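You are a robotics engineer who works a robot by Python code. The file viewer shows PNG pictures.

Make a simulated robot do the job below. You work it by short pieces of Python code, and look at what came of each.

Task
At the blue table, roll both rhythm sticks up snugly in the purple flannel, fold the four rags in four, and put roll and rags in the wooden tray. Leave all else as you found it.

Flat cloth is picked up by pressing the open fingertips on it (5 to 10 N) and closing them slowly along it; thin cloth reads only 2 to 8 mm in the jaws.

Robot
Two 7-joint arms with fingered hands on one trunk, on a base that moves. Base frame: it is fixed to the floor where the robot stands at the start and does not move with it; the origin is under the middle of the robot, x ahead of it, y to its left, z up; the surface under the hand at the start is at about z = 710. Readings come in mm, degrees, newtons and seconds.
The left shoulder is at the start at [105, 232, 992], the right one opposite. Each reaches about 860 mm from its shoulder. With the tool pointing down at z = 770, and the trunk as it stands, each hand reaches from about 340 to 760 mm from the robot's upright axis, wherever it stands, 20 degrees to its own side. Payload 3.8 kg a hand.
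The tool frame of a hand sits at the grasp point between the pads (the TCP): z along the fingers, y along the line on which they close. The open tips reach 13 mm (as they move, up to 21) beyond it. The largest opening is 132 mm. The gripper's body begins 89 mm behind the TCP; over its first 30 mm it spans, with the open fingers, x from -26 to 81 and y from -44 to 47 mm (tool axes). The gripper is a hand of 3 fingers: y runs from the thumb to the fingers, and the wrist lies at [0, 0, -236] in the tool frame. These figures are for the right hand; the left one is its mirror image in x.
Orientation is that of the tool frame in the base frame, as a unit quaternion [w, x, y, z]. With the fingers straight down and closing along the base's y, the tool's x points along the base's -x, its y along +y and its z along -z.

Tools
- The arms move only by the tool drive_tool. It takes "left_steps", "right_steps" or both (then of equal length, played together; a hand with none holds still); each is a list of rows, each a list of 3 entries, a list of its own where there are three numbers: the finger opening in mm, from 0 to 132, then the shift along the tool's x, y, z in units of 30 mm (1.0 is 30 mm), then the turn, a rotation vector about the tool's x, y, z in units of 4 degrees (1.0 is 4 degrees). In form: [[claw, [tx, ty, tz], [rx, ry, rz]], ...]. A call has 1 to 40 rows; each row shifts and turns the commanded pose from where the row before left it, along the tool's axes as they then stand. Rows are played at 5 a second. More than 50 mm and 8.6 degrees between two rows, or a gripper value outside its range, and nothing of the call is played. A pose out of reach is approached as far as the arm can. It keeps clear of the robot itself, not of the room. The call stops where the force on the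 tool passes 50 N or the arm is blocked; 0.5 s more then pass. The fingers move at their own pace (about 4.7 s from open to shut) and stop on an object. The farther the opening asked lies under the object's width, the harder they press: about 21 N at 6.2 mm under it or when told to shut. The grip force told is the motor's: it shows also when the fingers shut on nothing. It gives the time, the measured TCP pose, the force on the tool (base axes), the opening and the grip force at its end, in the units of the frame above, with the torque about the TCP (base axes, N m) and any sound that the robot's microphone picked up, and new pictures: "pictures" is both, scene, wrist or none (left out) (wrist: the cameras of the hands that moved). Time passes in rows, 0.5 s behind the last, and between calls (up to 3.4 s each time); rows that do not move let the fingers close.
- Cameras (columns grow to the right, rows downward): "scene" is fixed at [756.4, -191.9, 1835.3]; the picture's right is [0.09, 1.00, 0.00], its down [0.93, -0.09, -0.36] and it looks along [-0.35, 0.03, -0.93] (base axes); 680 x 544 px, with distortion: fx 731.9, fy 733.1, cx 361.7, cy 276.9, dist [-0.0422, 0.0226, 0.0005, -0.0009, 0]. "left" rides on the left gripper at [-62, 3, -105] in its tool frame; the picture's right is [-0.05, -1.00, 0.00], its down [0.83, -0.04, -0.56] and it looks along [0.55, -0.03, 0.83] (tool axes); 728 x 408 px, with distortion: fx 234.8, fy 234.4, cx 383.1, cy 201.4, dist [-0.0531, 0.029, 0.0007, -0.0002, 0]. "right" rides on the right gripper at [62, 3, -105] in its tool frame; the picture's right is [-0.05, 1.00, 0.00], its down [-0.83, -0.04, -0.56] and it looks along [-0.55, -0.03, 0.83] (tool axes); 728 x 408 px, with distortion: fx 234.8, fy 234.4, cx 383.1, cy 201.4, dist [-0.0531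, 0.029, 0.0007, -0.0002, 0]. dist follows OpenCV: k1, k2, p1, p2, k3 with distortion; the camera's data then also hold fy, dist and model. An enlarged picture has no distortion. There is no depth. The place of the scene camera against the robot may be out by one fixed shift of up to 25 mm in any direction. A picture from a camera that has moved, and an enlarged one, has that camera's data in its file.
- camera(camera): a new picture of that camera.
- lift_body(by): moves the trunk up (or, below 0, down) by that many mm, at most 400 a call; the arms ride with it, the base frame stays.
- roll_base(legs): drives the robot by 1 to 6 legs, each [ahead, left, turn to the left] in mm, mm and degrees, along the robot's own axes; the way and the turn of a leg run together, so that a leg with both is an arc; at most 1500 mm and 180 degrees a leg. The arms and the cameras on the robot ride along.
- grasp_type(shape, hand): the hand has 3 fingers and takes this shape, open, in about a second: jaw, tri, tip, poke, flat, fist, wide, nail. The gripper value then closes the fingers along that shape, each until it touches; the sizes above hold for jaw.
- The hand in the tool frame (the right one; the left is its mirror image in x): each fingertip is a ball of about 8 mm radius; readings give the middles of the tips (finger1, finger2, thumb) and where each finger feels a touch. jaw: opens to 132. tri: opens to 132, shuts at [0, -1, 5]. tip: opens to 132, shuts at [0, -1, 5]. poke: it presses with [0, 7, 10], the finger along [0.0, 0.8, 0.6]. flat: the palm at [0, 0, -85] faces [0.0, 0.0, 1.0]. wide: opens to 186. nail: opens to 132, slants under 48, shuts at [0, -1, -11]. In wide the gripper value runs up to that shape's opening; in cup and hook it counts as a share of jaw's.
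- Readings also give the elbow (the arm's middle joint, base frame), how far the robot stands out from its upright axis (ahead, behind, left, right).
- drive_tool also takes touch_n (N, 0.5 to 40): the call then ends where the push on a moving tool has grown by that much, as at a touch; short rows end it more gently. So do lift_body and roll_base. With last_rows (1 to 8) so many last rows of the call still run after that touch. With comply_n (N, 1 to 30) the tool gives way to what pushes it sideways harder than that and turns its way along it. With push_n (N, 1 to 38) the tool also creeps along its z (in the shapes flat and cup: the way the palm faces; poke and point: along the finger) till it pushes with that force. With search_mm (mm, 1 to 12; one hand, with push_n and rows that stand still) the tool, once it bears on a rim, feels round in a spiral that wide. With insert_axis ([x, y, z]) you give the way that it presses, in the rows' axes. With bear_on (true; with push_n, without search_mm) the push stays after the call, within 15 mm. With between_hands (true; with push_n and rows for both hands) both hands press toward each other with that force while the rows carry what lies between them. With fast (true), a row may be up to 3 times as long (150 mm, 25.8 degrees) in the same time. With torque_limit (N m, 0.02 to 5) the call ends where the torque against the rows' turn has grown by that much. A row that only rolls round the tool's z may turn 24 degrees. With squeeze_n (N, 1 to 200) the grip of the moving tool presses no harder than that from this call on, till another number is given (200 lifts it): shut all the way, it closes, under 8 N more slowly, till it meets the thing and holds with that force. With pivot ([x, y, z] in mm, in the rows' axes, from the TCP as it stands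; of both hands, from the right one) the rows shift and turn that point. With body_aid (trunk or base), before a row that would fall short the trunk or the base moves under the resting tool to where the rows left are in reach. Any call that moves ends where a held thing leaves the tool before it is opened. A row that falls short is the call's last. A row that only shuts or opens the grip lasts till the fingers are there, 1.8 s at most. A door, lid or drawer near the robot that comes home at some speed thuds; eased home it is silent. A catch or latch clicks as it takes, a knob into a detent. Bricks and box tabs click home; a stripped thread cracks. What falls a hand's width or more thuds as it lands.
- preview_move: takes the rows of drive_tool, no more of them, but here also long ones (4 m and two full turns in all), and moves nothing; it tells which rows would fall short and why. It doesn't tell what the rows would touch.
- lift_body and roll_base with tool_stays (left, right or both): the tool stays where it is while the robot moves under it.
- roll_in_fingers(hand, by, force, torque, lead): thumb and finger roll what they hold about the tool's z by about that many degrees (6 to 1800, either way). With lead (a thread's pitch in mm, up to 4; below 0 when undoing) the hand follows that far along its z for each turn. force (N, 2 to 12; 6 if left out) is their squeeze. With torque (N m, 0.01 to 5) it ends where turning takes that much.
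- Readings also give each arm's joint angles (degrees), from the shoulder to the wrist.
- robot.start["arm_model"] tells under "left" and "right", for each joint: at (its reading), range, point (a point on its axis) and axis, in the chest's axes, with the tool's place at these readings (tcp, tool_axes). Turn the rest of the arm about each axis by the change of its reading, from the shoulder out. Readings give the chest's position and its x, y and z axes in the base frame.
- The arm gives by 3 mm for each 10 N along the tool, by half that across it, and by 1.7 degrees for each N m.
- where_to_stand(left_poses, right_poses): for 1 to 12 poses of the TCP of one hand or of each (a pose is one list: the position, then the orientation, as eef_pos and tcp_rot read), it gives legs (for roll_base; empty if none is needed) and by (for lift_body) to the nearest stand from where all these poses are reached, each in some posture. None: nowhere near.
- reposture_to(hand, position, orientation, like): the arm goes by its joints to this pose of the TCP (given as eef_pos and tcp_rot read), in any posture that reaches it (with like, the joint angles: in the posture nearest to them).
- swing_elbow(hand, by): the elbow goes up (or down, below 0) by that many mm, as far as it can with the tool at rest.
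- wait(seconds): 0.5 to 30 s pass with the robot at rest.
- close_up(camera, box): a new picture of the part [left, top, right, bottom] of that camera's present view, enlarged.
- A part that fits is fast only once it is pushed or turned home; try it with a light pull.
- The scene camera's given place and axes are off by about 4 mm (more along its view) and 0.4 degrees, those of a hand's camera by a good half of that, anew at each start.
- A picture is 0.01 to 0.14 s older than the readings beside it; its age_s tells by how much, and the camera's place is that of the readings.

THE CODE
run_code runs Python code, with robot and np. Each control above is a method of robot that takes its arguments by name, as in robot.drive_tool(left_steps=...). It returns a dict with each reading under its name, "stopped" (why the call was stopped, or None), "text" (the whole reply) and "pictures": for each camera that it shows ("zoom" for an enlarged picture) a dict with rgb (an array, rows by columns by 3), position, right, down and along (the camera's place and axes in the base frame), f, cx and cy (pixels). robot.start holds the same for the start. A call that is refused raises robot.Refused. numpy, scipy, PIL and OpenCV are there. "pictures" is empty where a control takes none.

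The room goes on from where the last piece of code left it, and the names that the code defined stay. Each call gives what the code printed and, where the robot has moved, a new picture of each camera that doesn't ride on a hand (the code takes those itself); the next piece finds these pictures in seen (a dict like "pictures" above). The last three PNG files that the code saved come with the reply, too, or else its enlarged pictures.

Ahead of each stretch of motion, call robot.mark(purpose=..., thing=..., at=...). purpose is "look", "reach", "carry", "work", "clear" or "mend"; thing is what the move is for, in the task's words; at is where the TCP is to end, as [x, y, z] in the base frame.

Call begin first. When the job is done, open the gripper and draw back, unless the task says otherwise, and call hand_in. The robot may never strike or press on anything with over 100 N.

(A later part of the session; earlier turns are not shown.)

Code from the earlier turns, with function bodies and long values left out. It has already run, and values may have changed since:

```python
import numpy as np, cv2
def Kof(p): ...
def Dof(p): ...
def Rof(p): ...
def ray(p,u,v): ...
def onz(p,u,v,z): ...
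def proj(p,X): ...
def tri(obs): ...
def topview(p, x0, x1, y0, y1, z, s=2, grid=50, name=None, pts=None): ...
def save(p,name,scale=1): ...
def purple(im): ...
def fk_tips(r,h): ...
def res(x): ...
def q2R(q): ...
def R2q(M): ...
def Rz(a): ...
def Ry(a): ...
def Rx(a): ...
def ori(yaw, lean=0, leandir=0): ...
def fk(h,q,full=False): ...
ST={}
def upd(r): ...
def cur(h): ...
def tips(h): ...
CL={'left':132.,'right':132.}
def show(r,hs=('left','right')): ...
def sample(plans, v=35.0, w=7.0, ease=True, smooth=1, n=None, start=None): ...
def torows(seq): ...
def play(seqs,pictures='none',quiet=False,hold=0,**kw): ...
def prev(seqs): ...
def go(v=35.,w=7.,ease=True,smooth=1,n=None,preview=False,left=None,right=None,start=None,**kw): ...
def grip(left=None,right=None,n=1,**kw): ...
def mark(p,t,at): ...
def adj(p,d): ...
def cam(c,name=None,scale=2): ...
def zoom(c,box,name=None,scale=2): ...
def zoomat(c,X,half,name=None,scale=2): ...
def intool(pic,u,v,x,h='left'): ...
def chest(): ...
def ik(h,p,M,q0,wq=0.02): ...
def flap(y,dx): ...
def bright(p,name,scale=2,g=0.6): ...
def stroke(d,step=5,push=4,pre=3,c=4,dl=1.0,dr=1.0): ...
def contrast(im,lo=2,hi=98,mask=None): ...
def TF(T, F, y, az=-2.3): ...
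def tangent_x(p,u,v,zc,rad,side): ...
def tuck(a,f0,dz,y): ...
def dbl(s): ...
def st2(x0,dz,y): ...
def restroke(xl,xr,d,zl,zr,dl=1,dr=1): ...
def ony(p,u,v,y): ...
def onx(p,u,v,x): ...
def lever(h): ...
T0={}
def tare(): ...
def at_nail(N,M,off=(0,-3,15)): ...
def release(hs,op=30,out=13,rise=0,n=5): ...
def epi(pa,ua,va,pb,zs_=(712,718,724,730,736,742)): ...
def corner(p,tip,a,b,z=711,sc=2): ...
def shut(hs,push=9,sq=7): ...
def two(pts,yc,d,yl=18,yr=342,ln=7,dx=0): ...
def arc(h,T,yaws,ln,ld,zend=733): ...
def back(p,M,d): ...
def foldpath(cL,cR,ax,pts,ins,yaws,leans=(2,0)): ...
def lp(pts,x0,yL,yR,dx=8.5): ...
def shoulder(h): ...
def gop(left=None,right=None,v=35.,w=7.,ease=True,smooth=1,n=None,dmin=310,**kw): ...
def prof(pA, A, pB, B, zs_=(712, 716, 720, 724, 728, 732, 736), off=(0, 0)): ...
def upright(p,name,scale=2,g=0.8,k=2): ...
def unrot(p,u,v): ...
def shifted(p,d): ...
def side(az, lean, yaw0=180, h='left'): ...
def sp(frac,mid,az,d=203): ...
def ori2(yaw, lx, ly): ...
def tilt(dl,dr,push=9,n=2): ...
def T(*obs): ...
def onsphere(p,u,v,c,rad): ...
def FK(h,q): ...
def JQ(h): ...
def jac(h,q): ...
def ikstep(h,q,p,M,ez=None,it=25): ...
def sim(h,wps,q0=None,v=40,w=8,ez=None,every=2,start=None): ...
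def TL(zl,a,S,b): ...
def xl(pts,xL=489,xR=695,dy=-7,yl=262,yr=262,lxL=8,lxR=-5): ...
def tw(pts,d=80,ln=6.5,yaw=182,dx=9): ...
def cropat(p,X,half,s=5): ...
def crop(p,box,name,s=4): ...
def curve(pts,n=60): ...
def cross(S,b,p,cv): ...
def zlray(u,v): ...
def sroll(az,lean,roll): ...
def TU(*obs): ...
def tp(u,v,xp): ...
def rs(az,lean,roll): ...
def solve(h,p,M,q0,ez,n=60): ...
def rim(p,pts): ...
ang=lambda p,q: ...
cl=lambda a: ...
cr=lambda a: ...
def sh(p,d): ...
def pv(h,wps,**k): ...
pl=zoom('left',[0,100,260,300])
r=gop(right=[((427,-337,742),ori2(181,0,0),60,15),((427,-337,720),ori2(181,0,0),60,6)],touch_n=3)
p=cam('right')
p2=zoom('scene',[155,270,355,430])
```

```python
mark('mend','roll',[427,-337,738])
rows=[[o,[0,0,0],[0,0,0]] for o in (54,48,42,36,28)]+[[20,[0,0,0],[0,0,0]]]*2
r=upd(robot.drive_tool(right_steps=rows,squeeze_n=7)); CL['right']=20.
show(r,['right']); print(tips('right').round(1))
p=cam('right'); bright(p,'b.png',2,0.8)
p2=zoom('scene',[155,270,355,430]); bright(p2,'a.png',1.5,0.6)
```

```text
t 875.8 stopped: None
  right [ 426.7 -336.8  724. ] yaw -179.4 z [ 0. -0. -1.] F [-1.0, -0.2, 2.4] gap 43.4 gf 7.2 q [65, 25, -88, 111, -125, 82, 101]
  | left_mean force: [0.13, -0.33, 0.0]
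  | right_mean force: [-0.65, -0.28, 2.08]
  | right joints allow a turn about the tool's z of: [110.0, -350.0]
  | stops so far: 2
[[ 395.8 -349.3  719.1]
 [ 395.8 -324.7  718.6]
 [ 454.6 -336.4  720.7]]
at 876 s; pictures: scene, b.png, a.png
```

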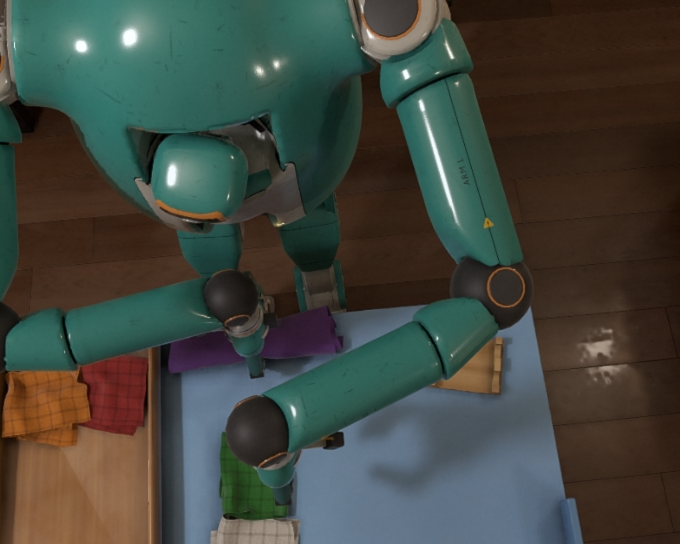

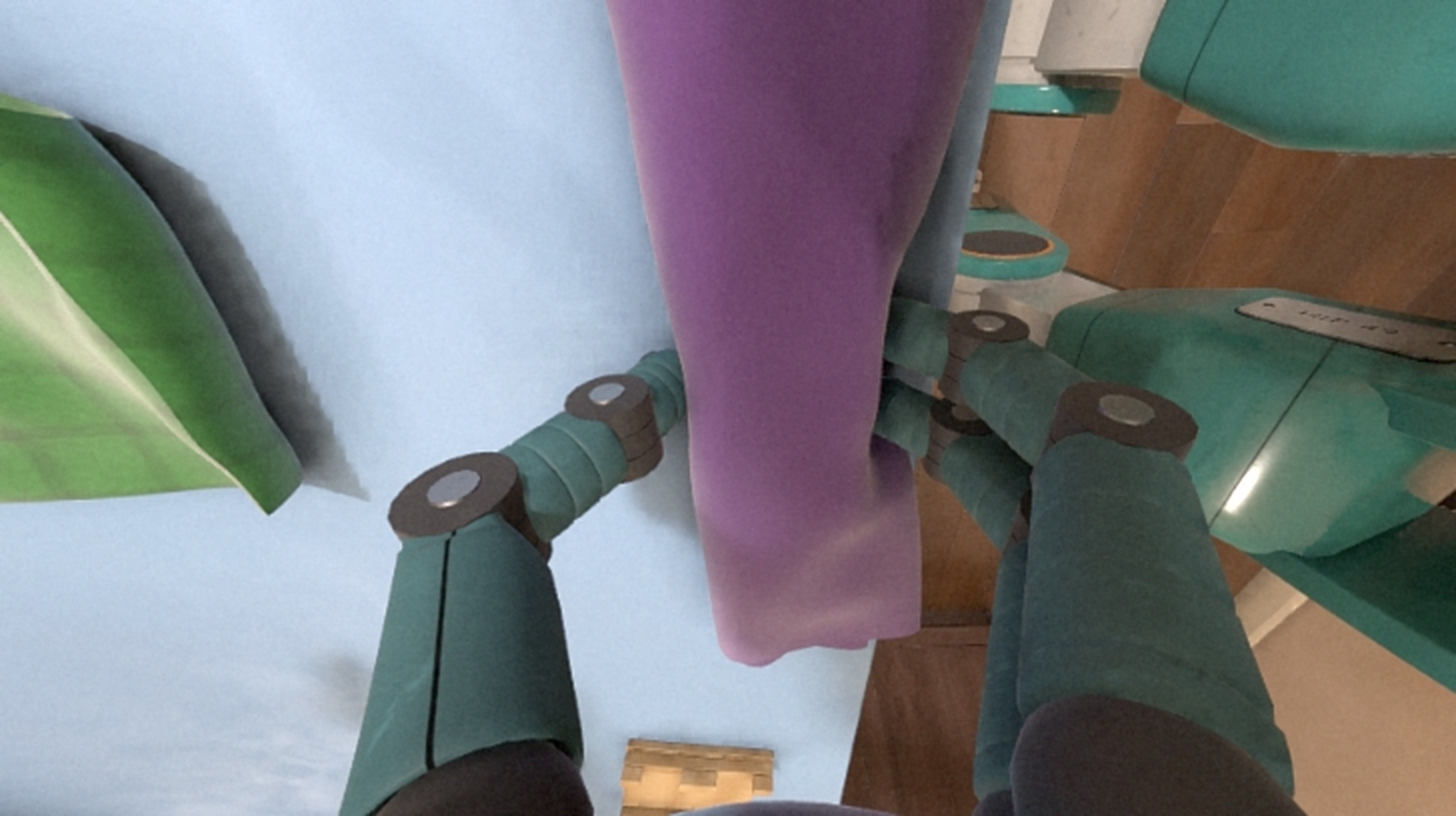

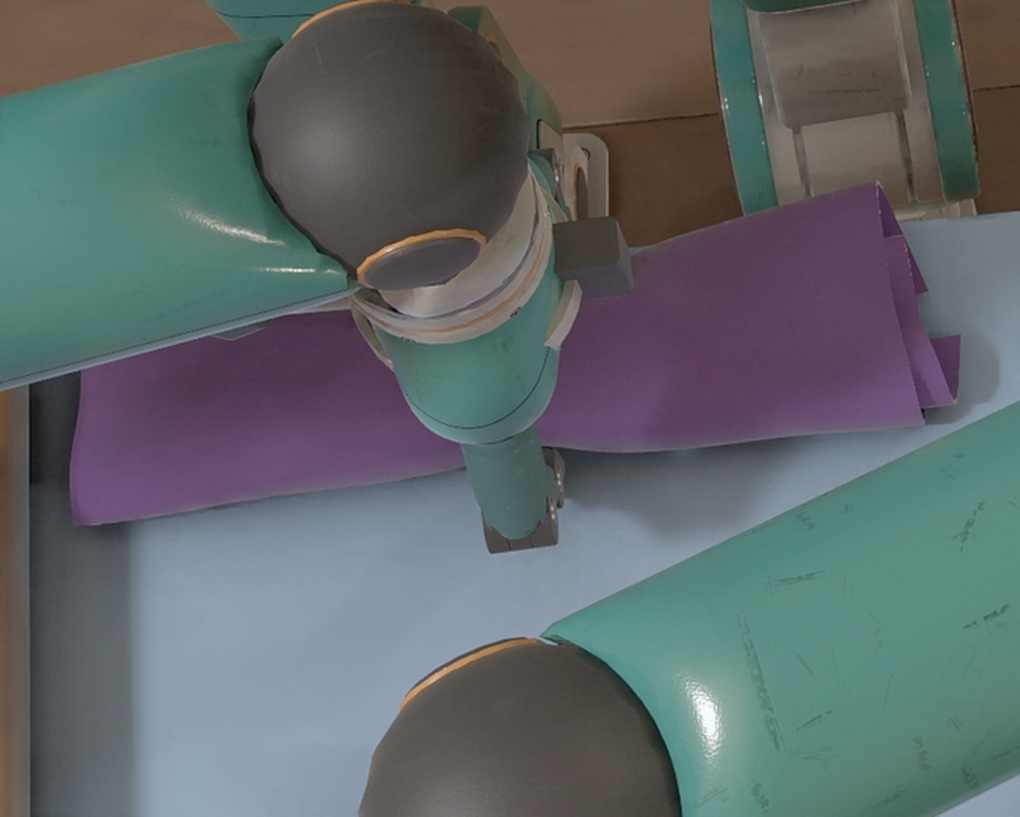

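```python
mark('mend','roll',[427,-337,734])
rows=[[20,[0,0,-2.5/30],[0,0,0]]]*4+[[20,[0,0,0],[0,0,0]]]*3
r=upd(robot.drive_tool(right_steps=rows))
show(r,['right']); print(tips('right').round(1), ST['right_ft_torque'], T0['right'])
p=cam('right'); bright(p,'b.png',2,0.8)
p2=zoom('scene',[155,270,355,430]); bright(p2,'a.png',1.5,0.6)
pl=zoom('left',[40,0,260,240]); bright(pl,'c.png',2,0.7)
```

```text
t 877.2 stopped: None
  right [ 427.2 -337.1  733.3] yaw -179.4 z [ 0. -0. -1.] F [-0.1, -0.4, -0.9] gap 43.0 gf 7.0 q [65, 26, -87, 112, -124, 82, 102]
  | left_mean force: [0.15, -0.33, 0.0]
  | right_mean force: [-0.03, -0.4, -0.94]
  | right joints allow a turn about the tool's z of: [110.0, -360.0]
  | stops so far: 2
[[ 396.3 -349.6  728.4]
 [ 397.3 -325.5  728.8]
 [ 455.1 -336.7  730. ]] [0.09, 0.01, 0.02] [ 0.06 -0.02  0.  ]
at 877 s; pictures: scene, b.png, a.png, c.png
```

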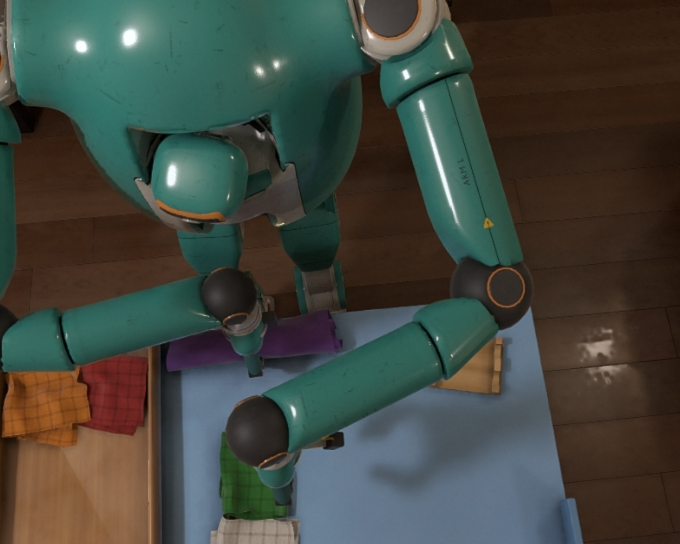

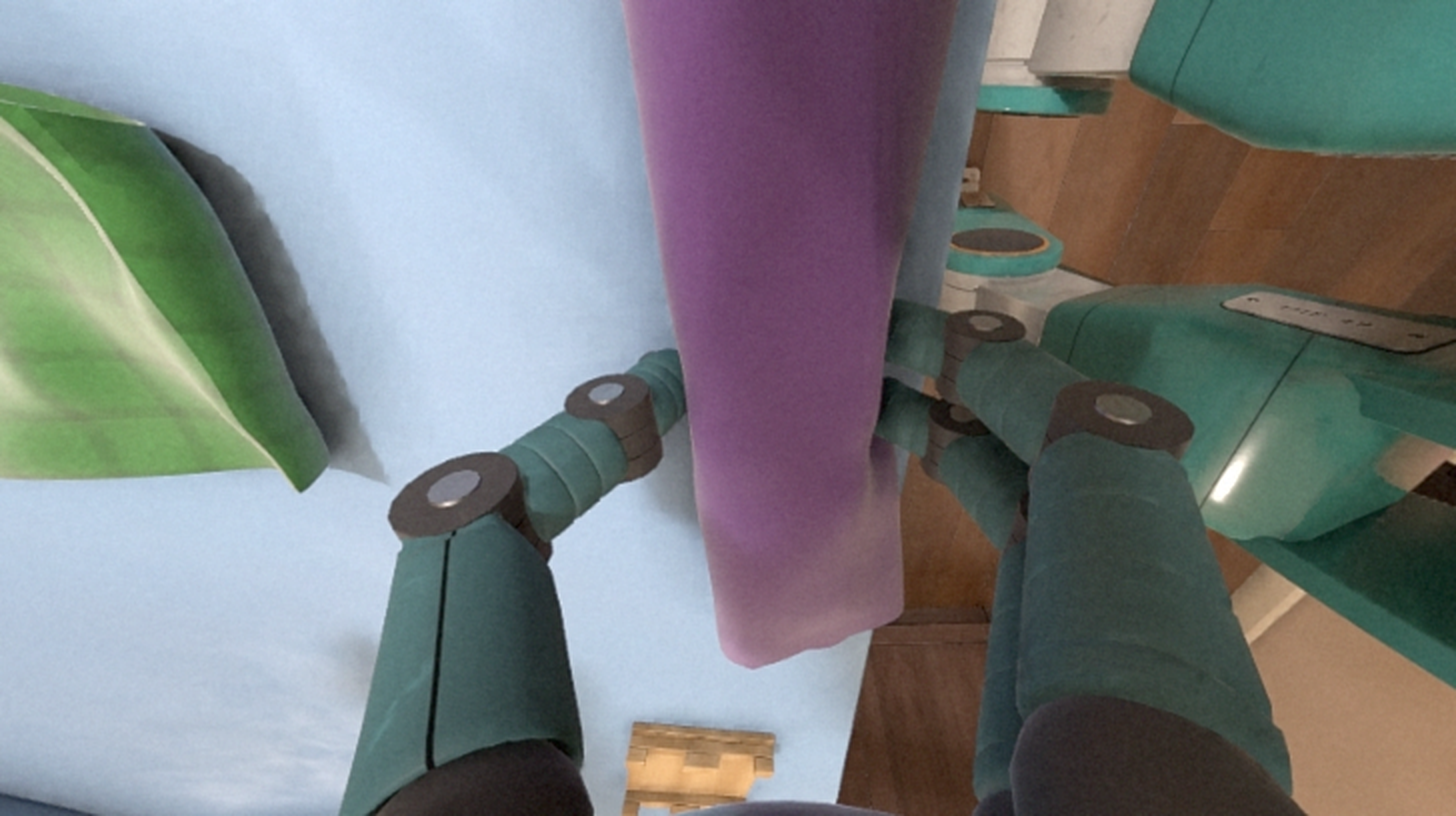

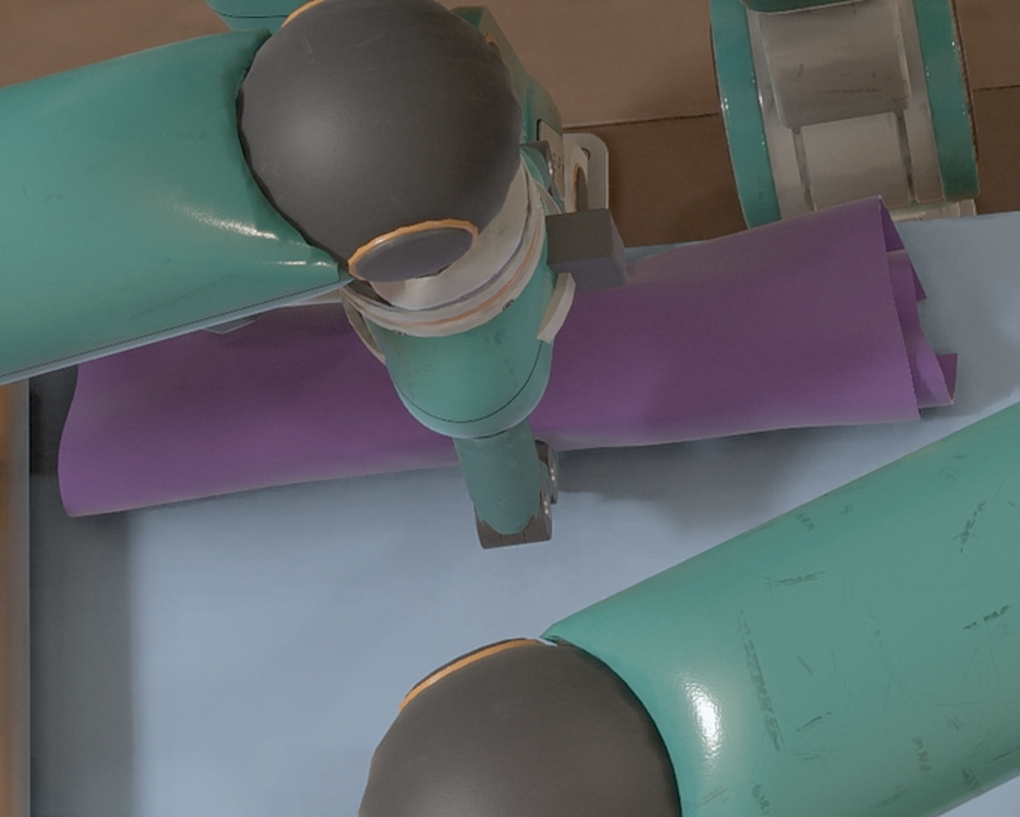

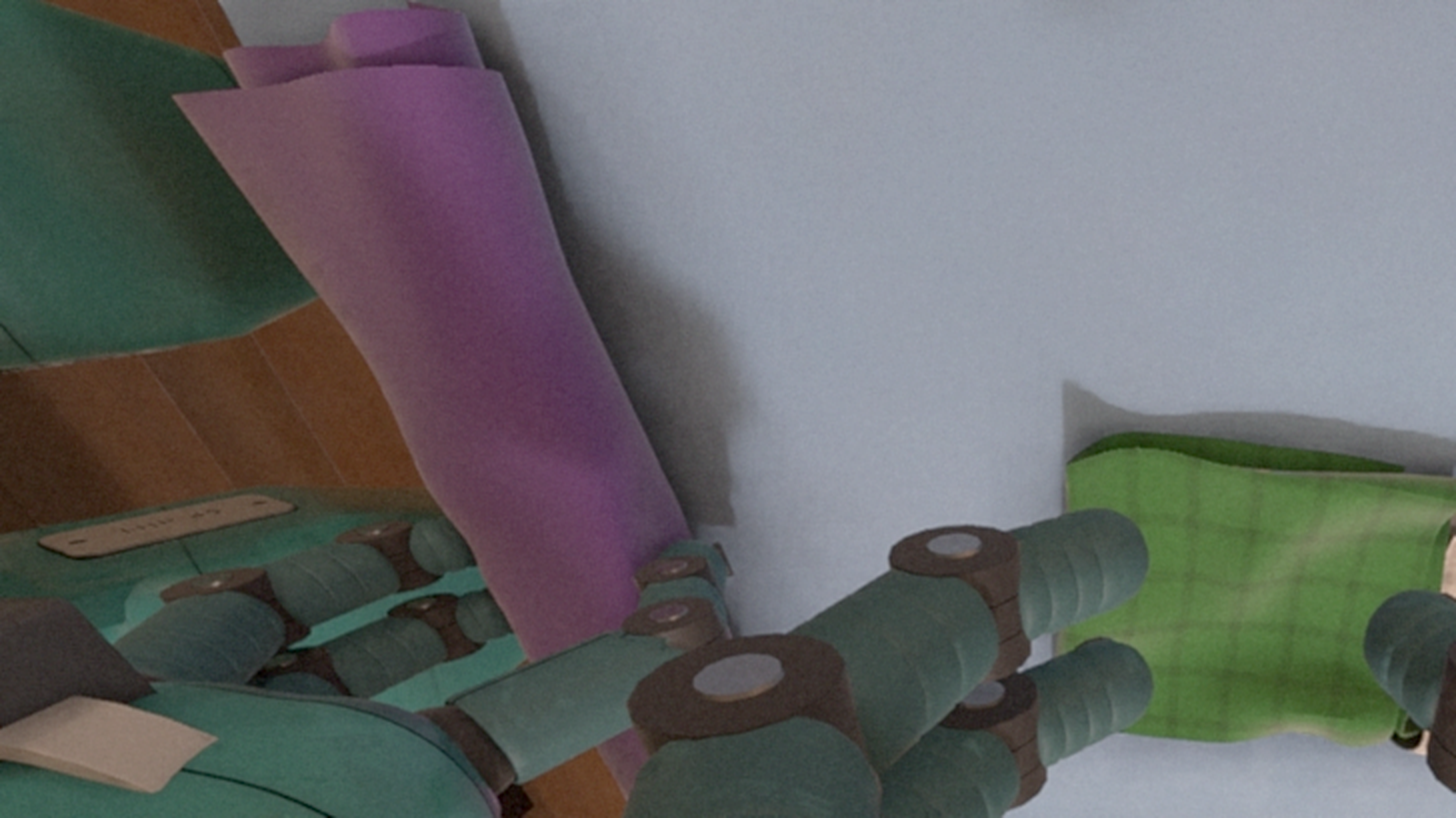

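```python
mark('carry','roll',[440,-337,785])
r=gop(right=[((430,-337,755),ori2(181,0,0),20,5),((440,-336,785),ori2(181,0,0),20,7)])
print(tips('right').round(1), ST['right_ft_torque'], T0['right'])
p=cam('right'); bright(p,'b.png',2,0.8)
p2=zoom('scene',[145,270,355,430]); bright(p2,'a.png',1.5,0.6)
pl=zoom('left',[0,0,260,300]); bright(pl,'c.png',2,0.7)
```

```text
t 879.5 stopped: None
  right [ 440.2 -335.5  785.6] yaw -178.9 z [-0.  0. -1.] F [0.0, -0.5, -0.9] gap 43.0 gf 7.1 q [70, 28, -82, 116, -118, 87, 102]
  | right joints allow a turn about the tool's z of: [90.0, -290.0]
  | stops so far: 2
[[ 409.4 -348.3  780.7]
 [ 410.2 -324.2  781.1]
 [ 468.1 -334.8  782.3]] [0.12, 0.01, 0.0] [ 0.06 -0.02  0.  ]
at 880 s; pictures: scene, b.png, a.png, c.png
```

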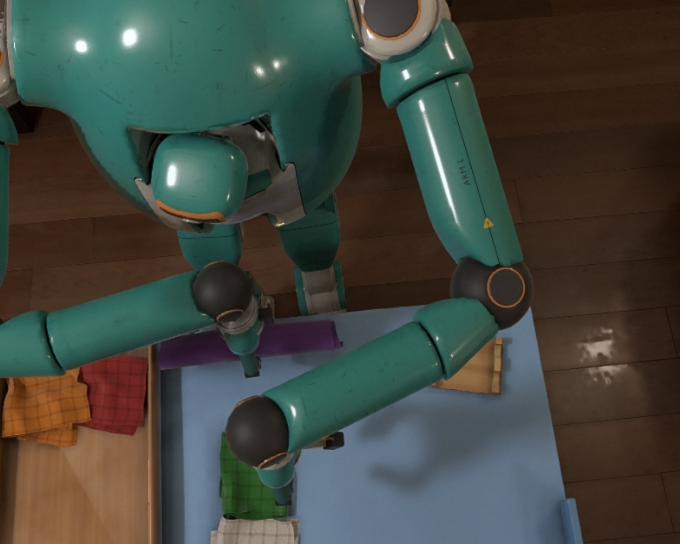

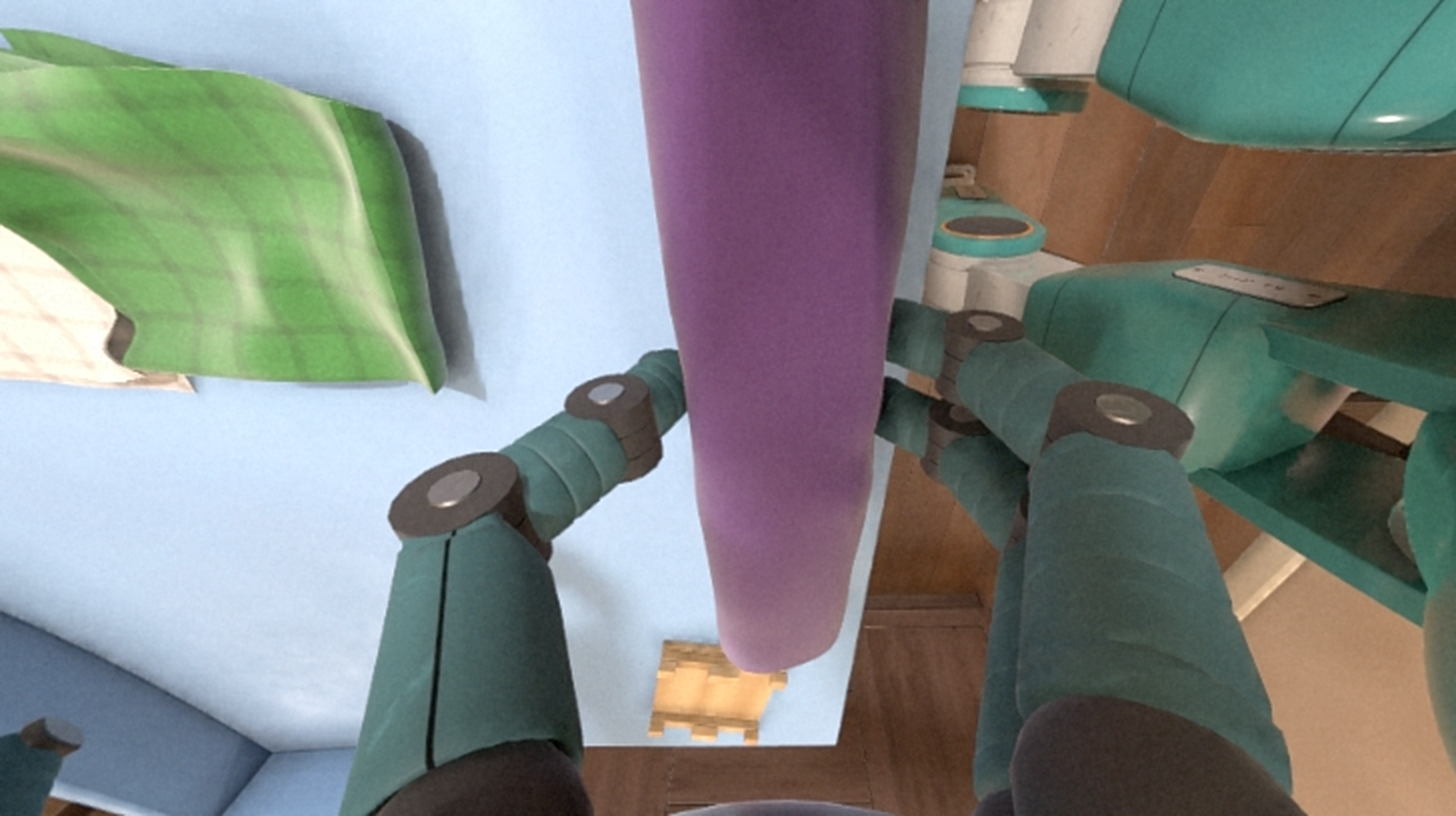

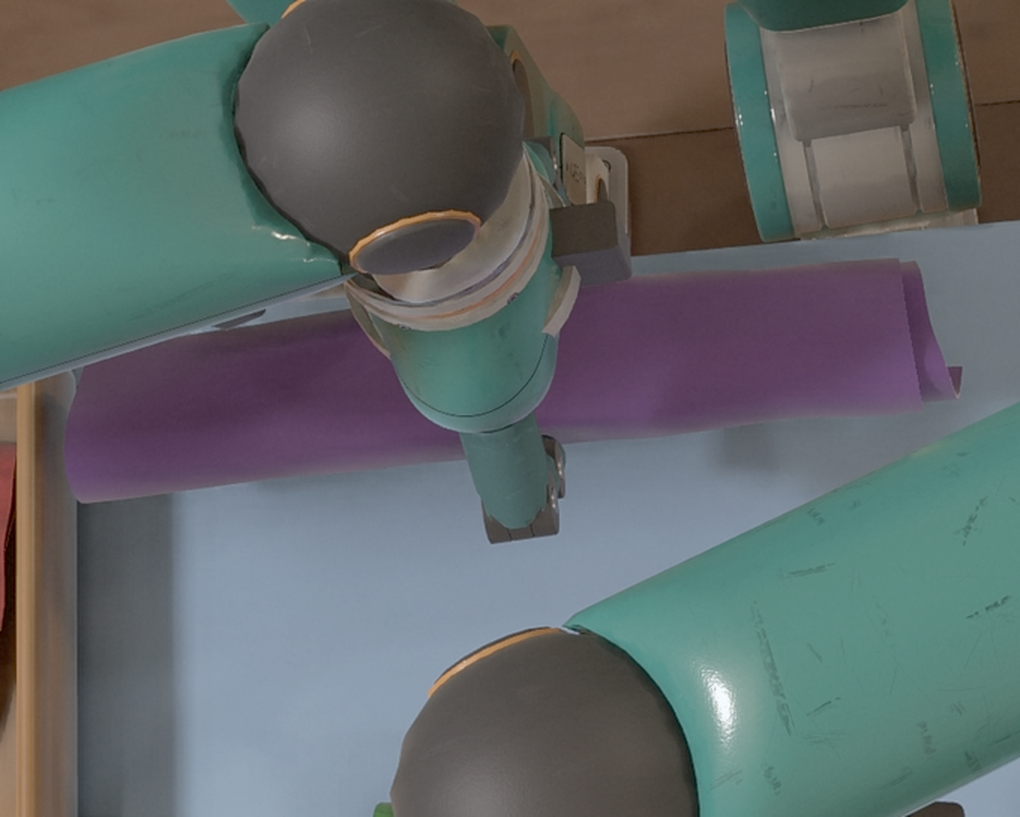

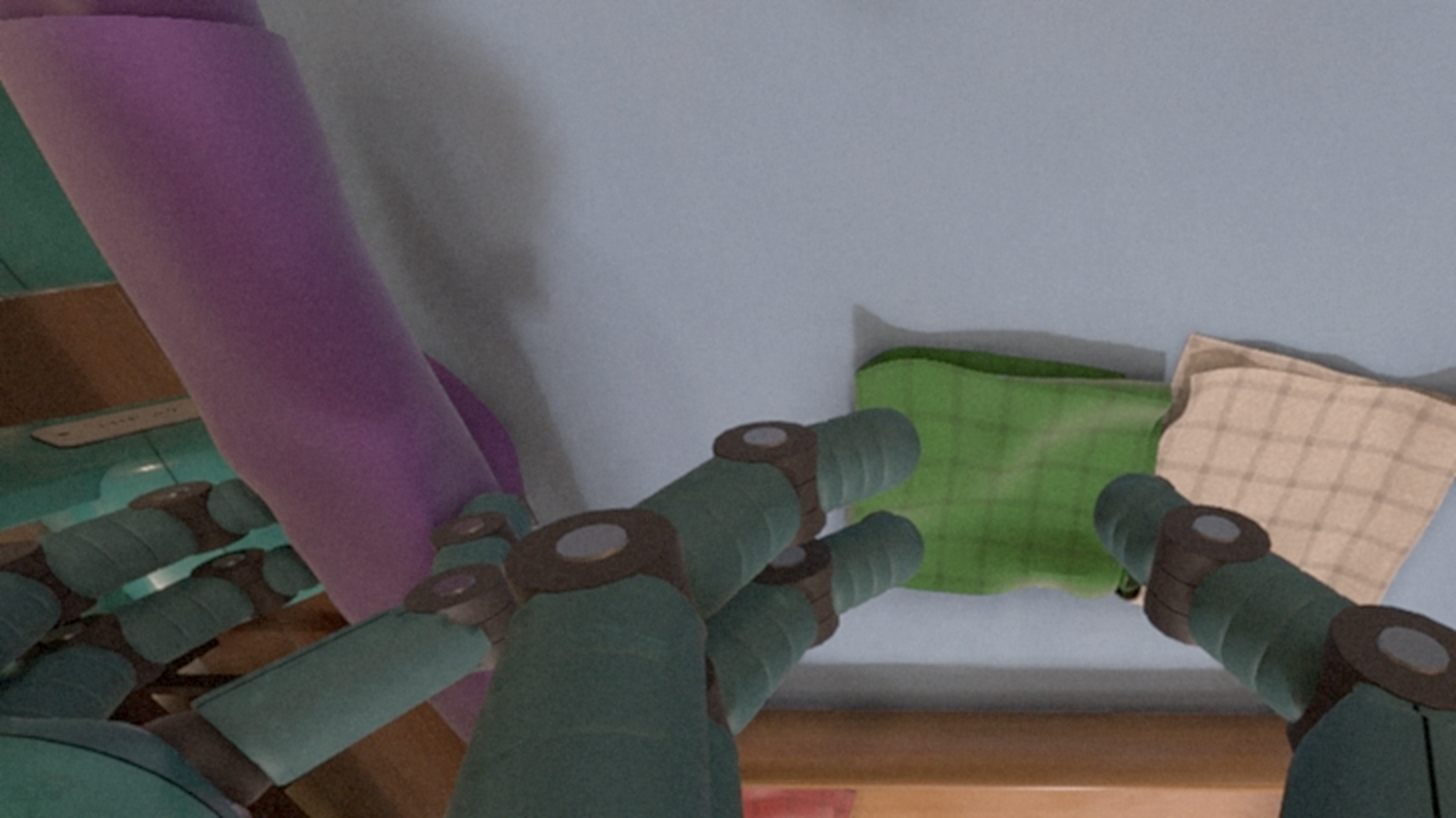

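```python
wr=[((446,-337,815),ori2(181,0,0),20,10),((456,-352,840),ori2(184,0,0),20,13),((495,-440,846),ori2(207,0,0),20,20),((565,-545,846),ori2(240,0,0),20,20),((640,-608,838),ori2(266,0,0),20,18),((660,-620,812),ori2(270,0,0),20,10)]
mark('carry','roll',[660,-620,812])
r=gop(right=wr,w=4.)
print(tips('right').round(1), ST['right_ft_torque'])
p=cam('right'); bright(p,'b.png',2,1.0)
p2=zoom('scene',[0,374,170,544]); bright(p2,'a.png',1.5,0.6)
pl=zoom('left',[270,250,490,374]); bright(pl,'c.png',2,0.7)
```

```text
t 887.0 stopped: None
  right [ 659.8 -619.7  813.2] yaw -90.0 z [ 0.01 -0.   -1.  ] F [0.2, -0.6, -0.6] gap 41.4 gf 6.7 q [73, 61, -79, 87, -95, 71, -48]
  | right joints allow a turn about the tool's z of: [220.0, -120.0]
  | stops so far: 2
[[ 671.7 -649.6  808.3]
 [ 647.9 -649.5  808.7]
 [ 660.1 -591.9  808.9]] [0.12, 0.05, 0.01]
at 887 s; pictures: scene, b.png, a.png, c.png
```

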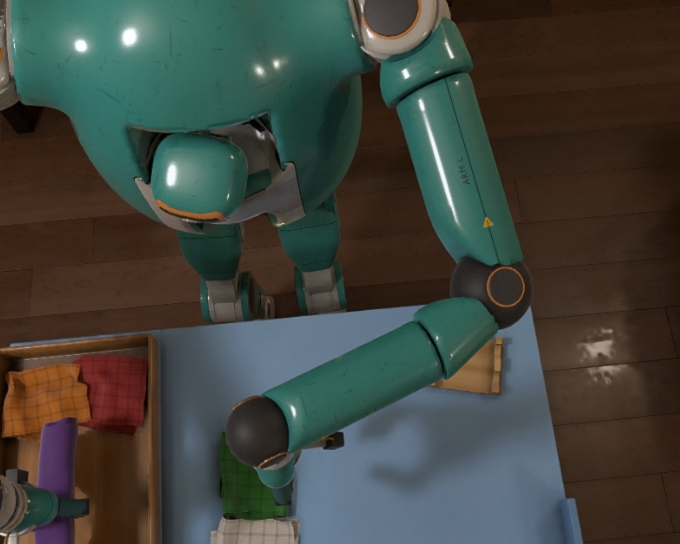

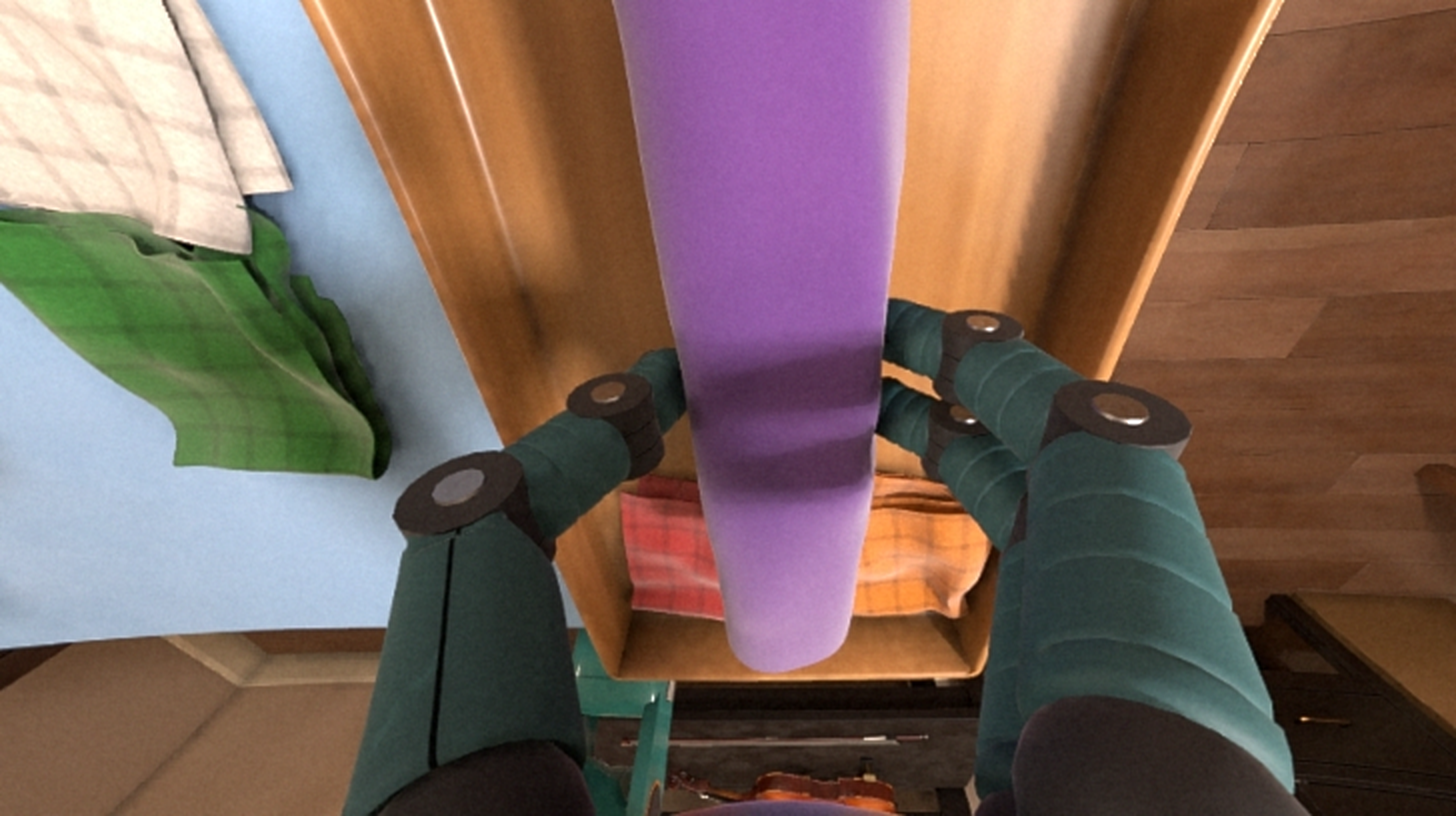

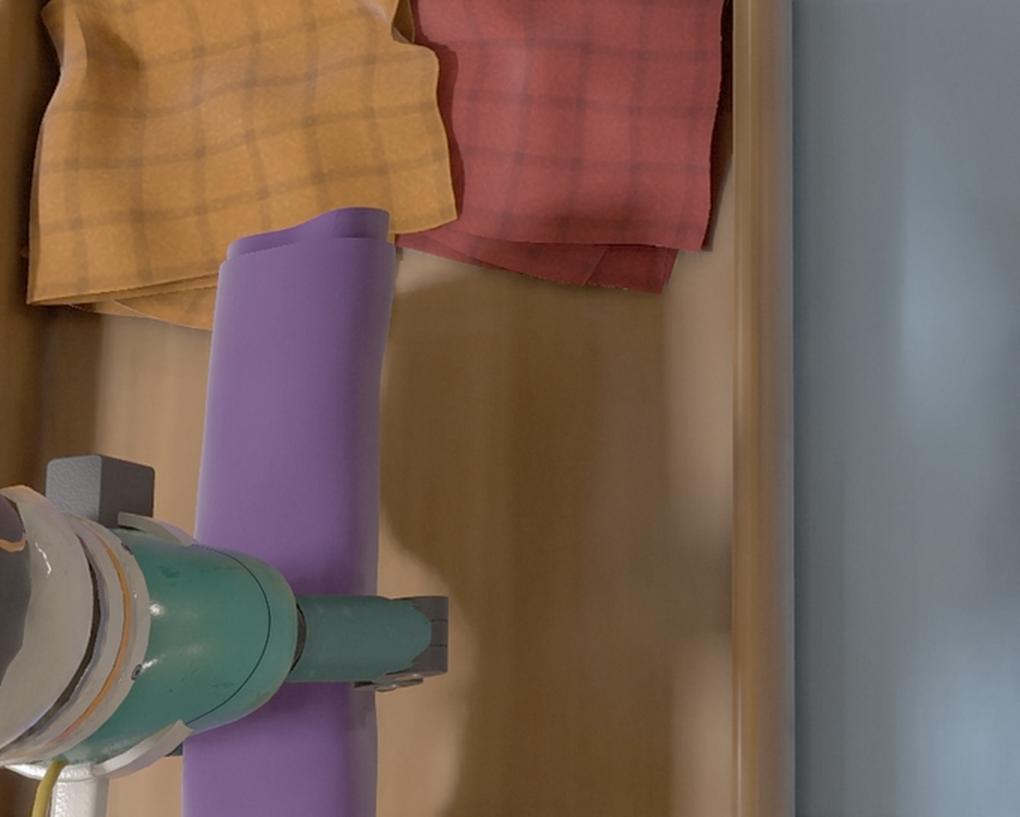

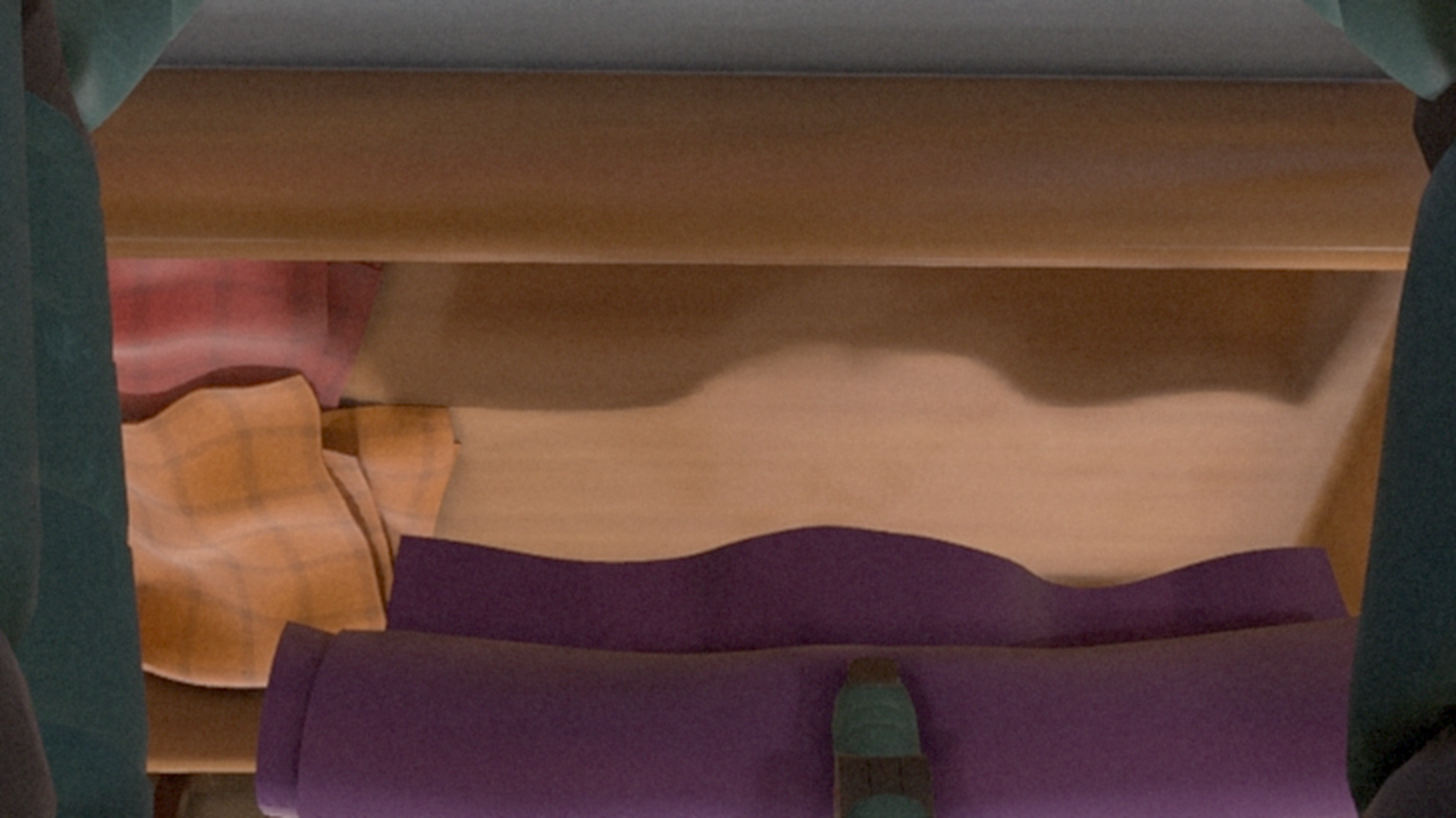

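```python
def ony(p,u,v,y):
    a=onz(p,u,v,700.); c=np.array(p['position'],float); d=a-c; return c+d*(y-c[1])/d[1]
for u,v in [(400,537),(1324,548),(825,527),(1090,588)]: print('tail',ony(pl,u/2,v/2,-630).round())
for u,v in [(287,622),(335,632),(1355,617),(875,660)]: print('roll',ony(pl,u/2,v/2,-592).round())
print('wall',onz(pl,1395/2,320/2,718).round(),onz(pl,1280/2,603/2,718).round(),'orange',onz(pl,447/2,406/2,722).round(),onz(pl,461/2,441/2,720).round())
pl2=zoom('left',[400,320,560,408]); bright(pl2,'c.png',2,0.7)
```

```text
tail [ 536. -630.  752.]
tail [ 777. -630.  753.]
tail [ 647. -630.  748.]
tail [ 714. -630.  763.]
roll [ 522. -592.  790.]
roll [ 533. -592.  792.]
roll [ 764. -592.  787.]
roll [ 654. -592.  797.]
wall [ 796. -583.  718.] [ 798. -734.  718.] orange [ 544. -620.  722.] [ 546. -641.  720.]
at 887 s; pictures: c.png
```

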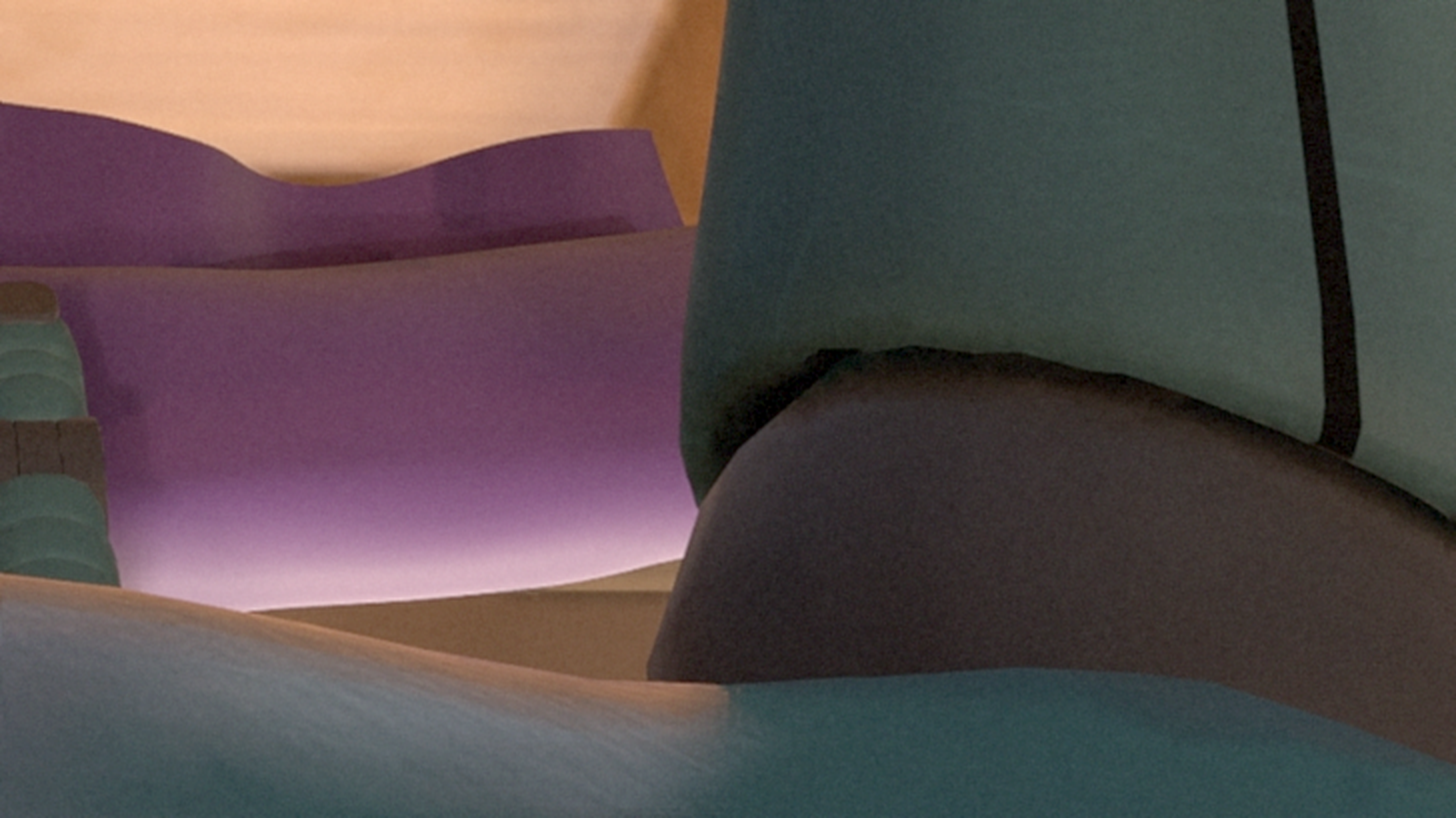

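```python
wr=[((661,-612,792),ori2(270,0,0),20,10),((661,-618,778),ori2(270,0,0),20,8),((661,-640,762),ori2(270,0,0),20,9),((661,-660,749),ori2(270,0,0),20,8),((661,-675,741),ori2(270,0,0),20,6)]
mark('carry','roll',[661,-675,741])
r=gop(right=wr,w=4.)
print(tips('right').round(1), ST['right_ft_torque'])
p=cam('right'); bright(p,'b.png',2,1.0)
p2=zoom('scene',[0,374,170,544]); bright(p2,'a.png',1.5,0.6)
pl=zoom('left',[270,250,490,374]); bright(pl,'c.png',2,0.7)
```

```text
t 890.7 stopped: None
  right [ 660.5 -676.   740.9] yaw -90.0 z [-0. -0. -1.] F [-0.2, -0.5, -0.7] gap 41.4 gf 7.1 q [65, 59, -80, 76, -95, 63, -59]
  | right joints allow a turn about the tool's z of: [230.0, -110.0]
  | stops so far: 2
[[ 672.4 -705.9  735.9]
 [ 648.6 -705.8  736.5]
 [ 660.8 -648.2  736.6]] [0.11, 0.0, 0.0]
at 891 s; pictures: scene, b.png, a.png, c.png
```

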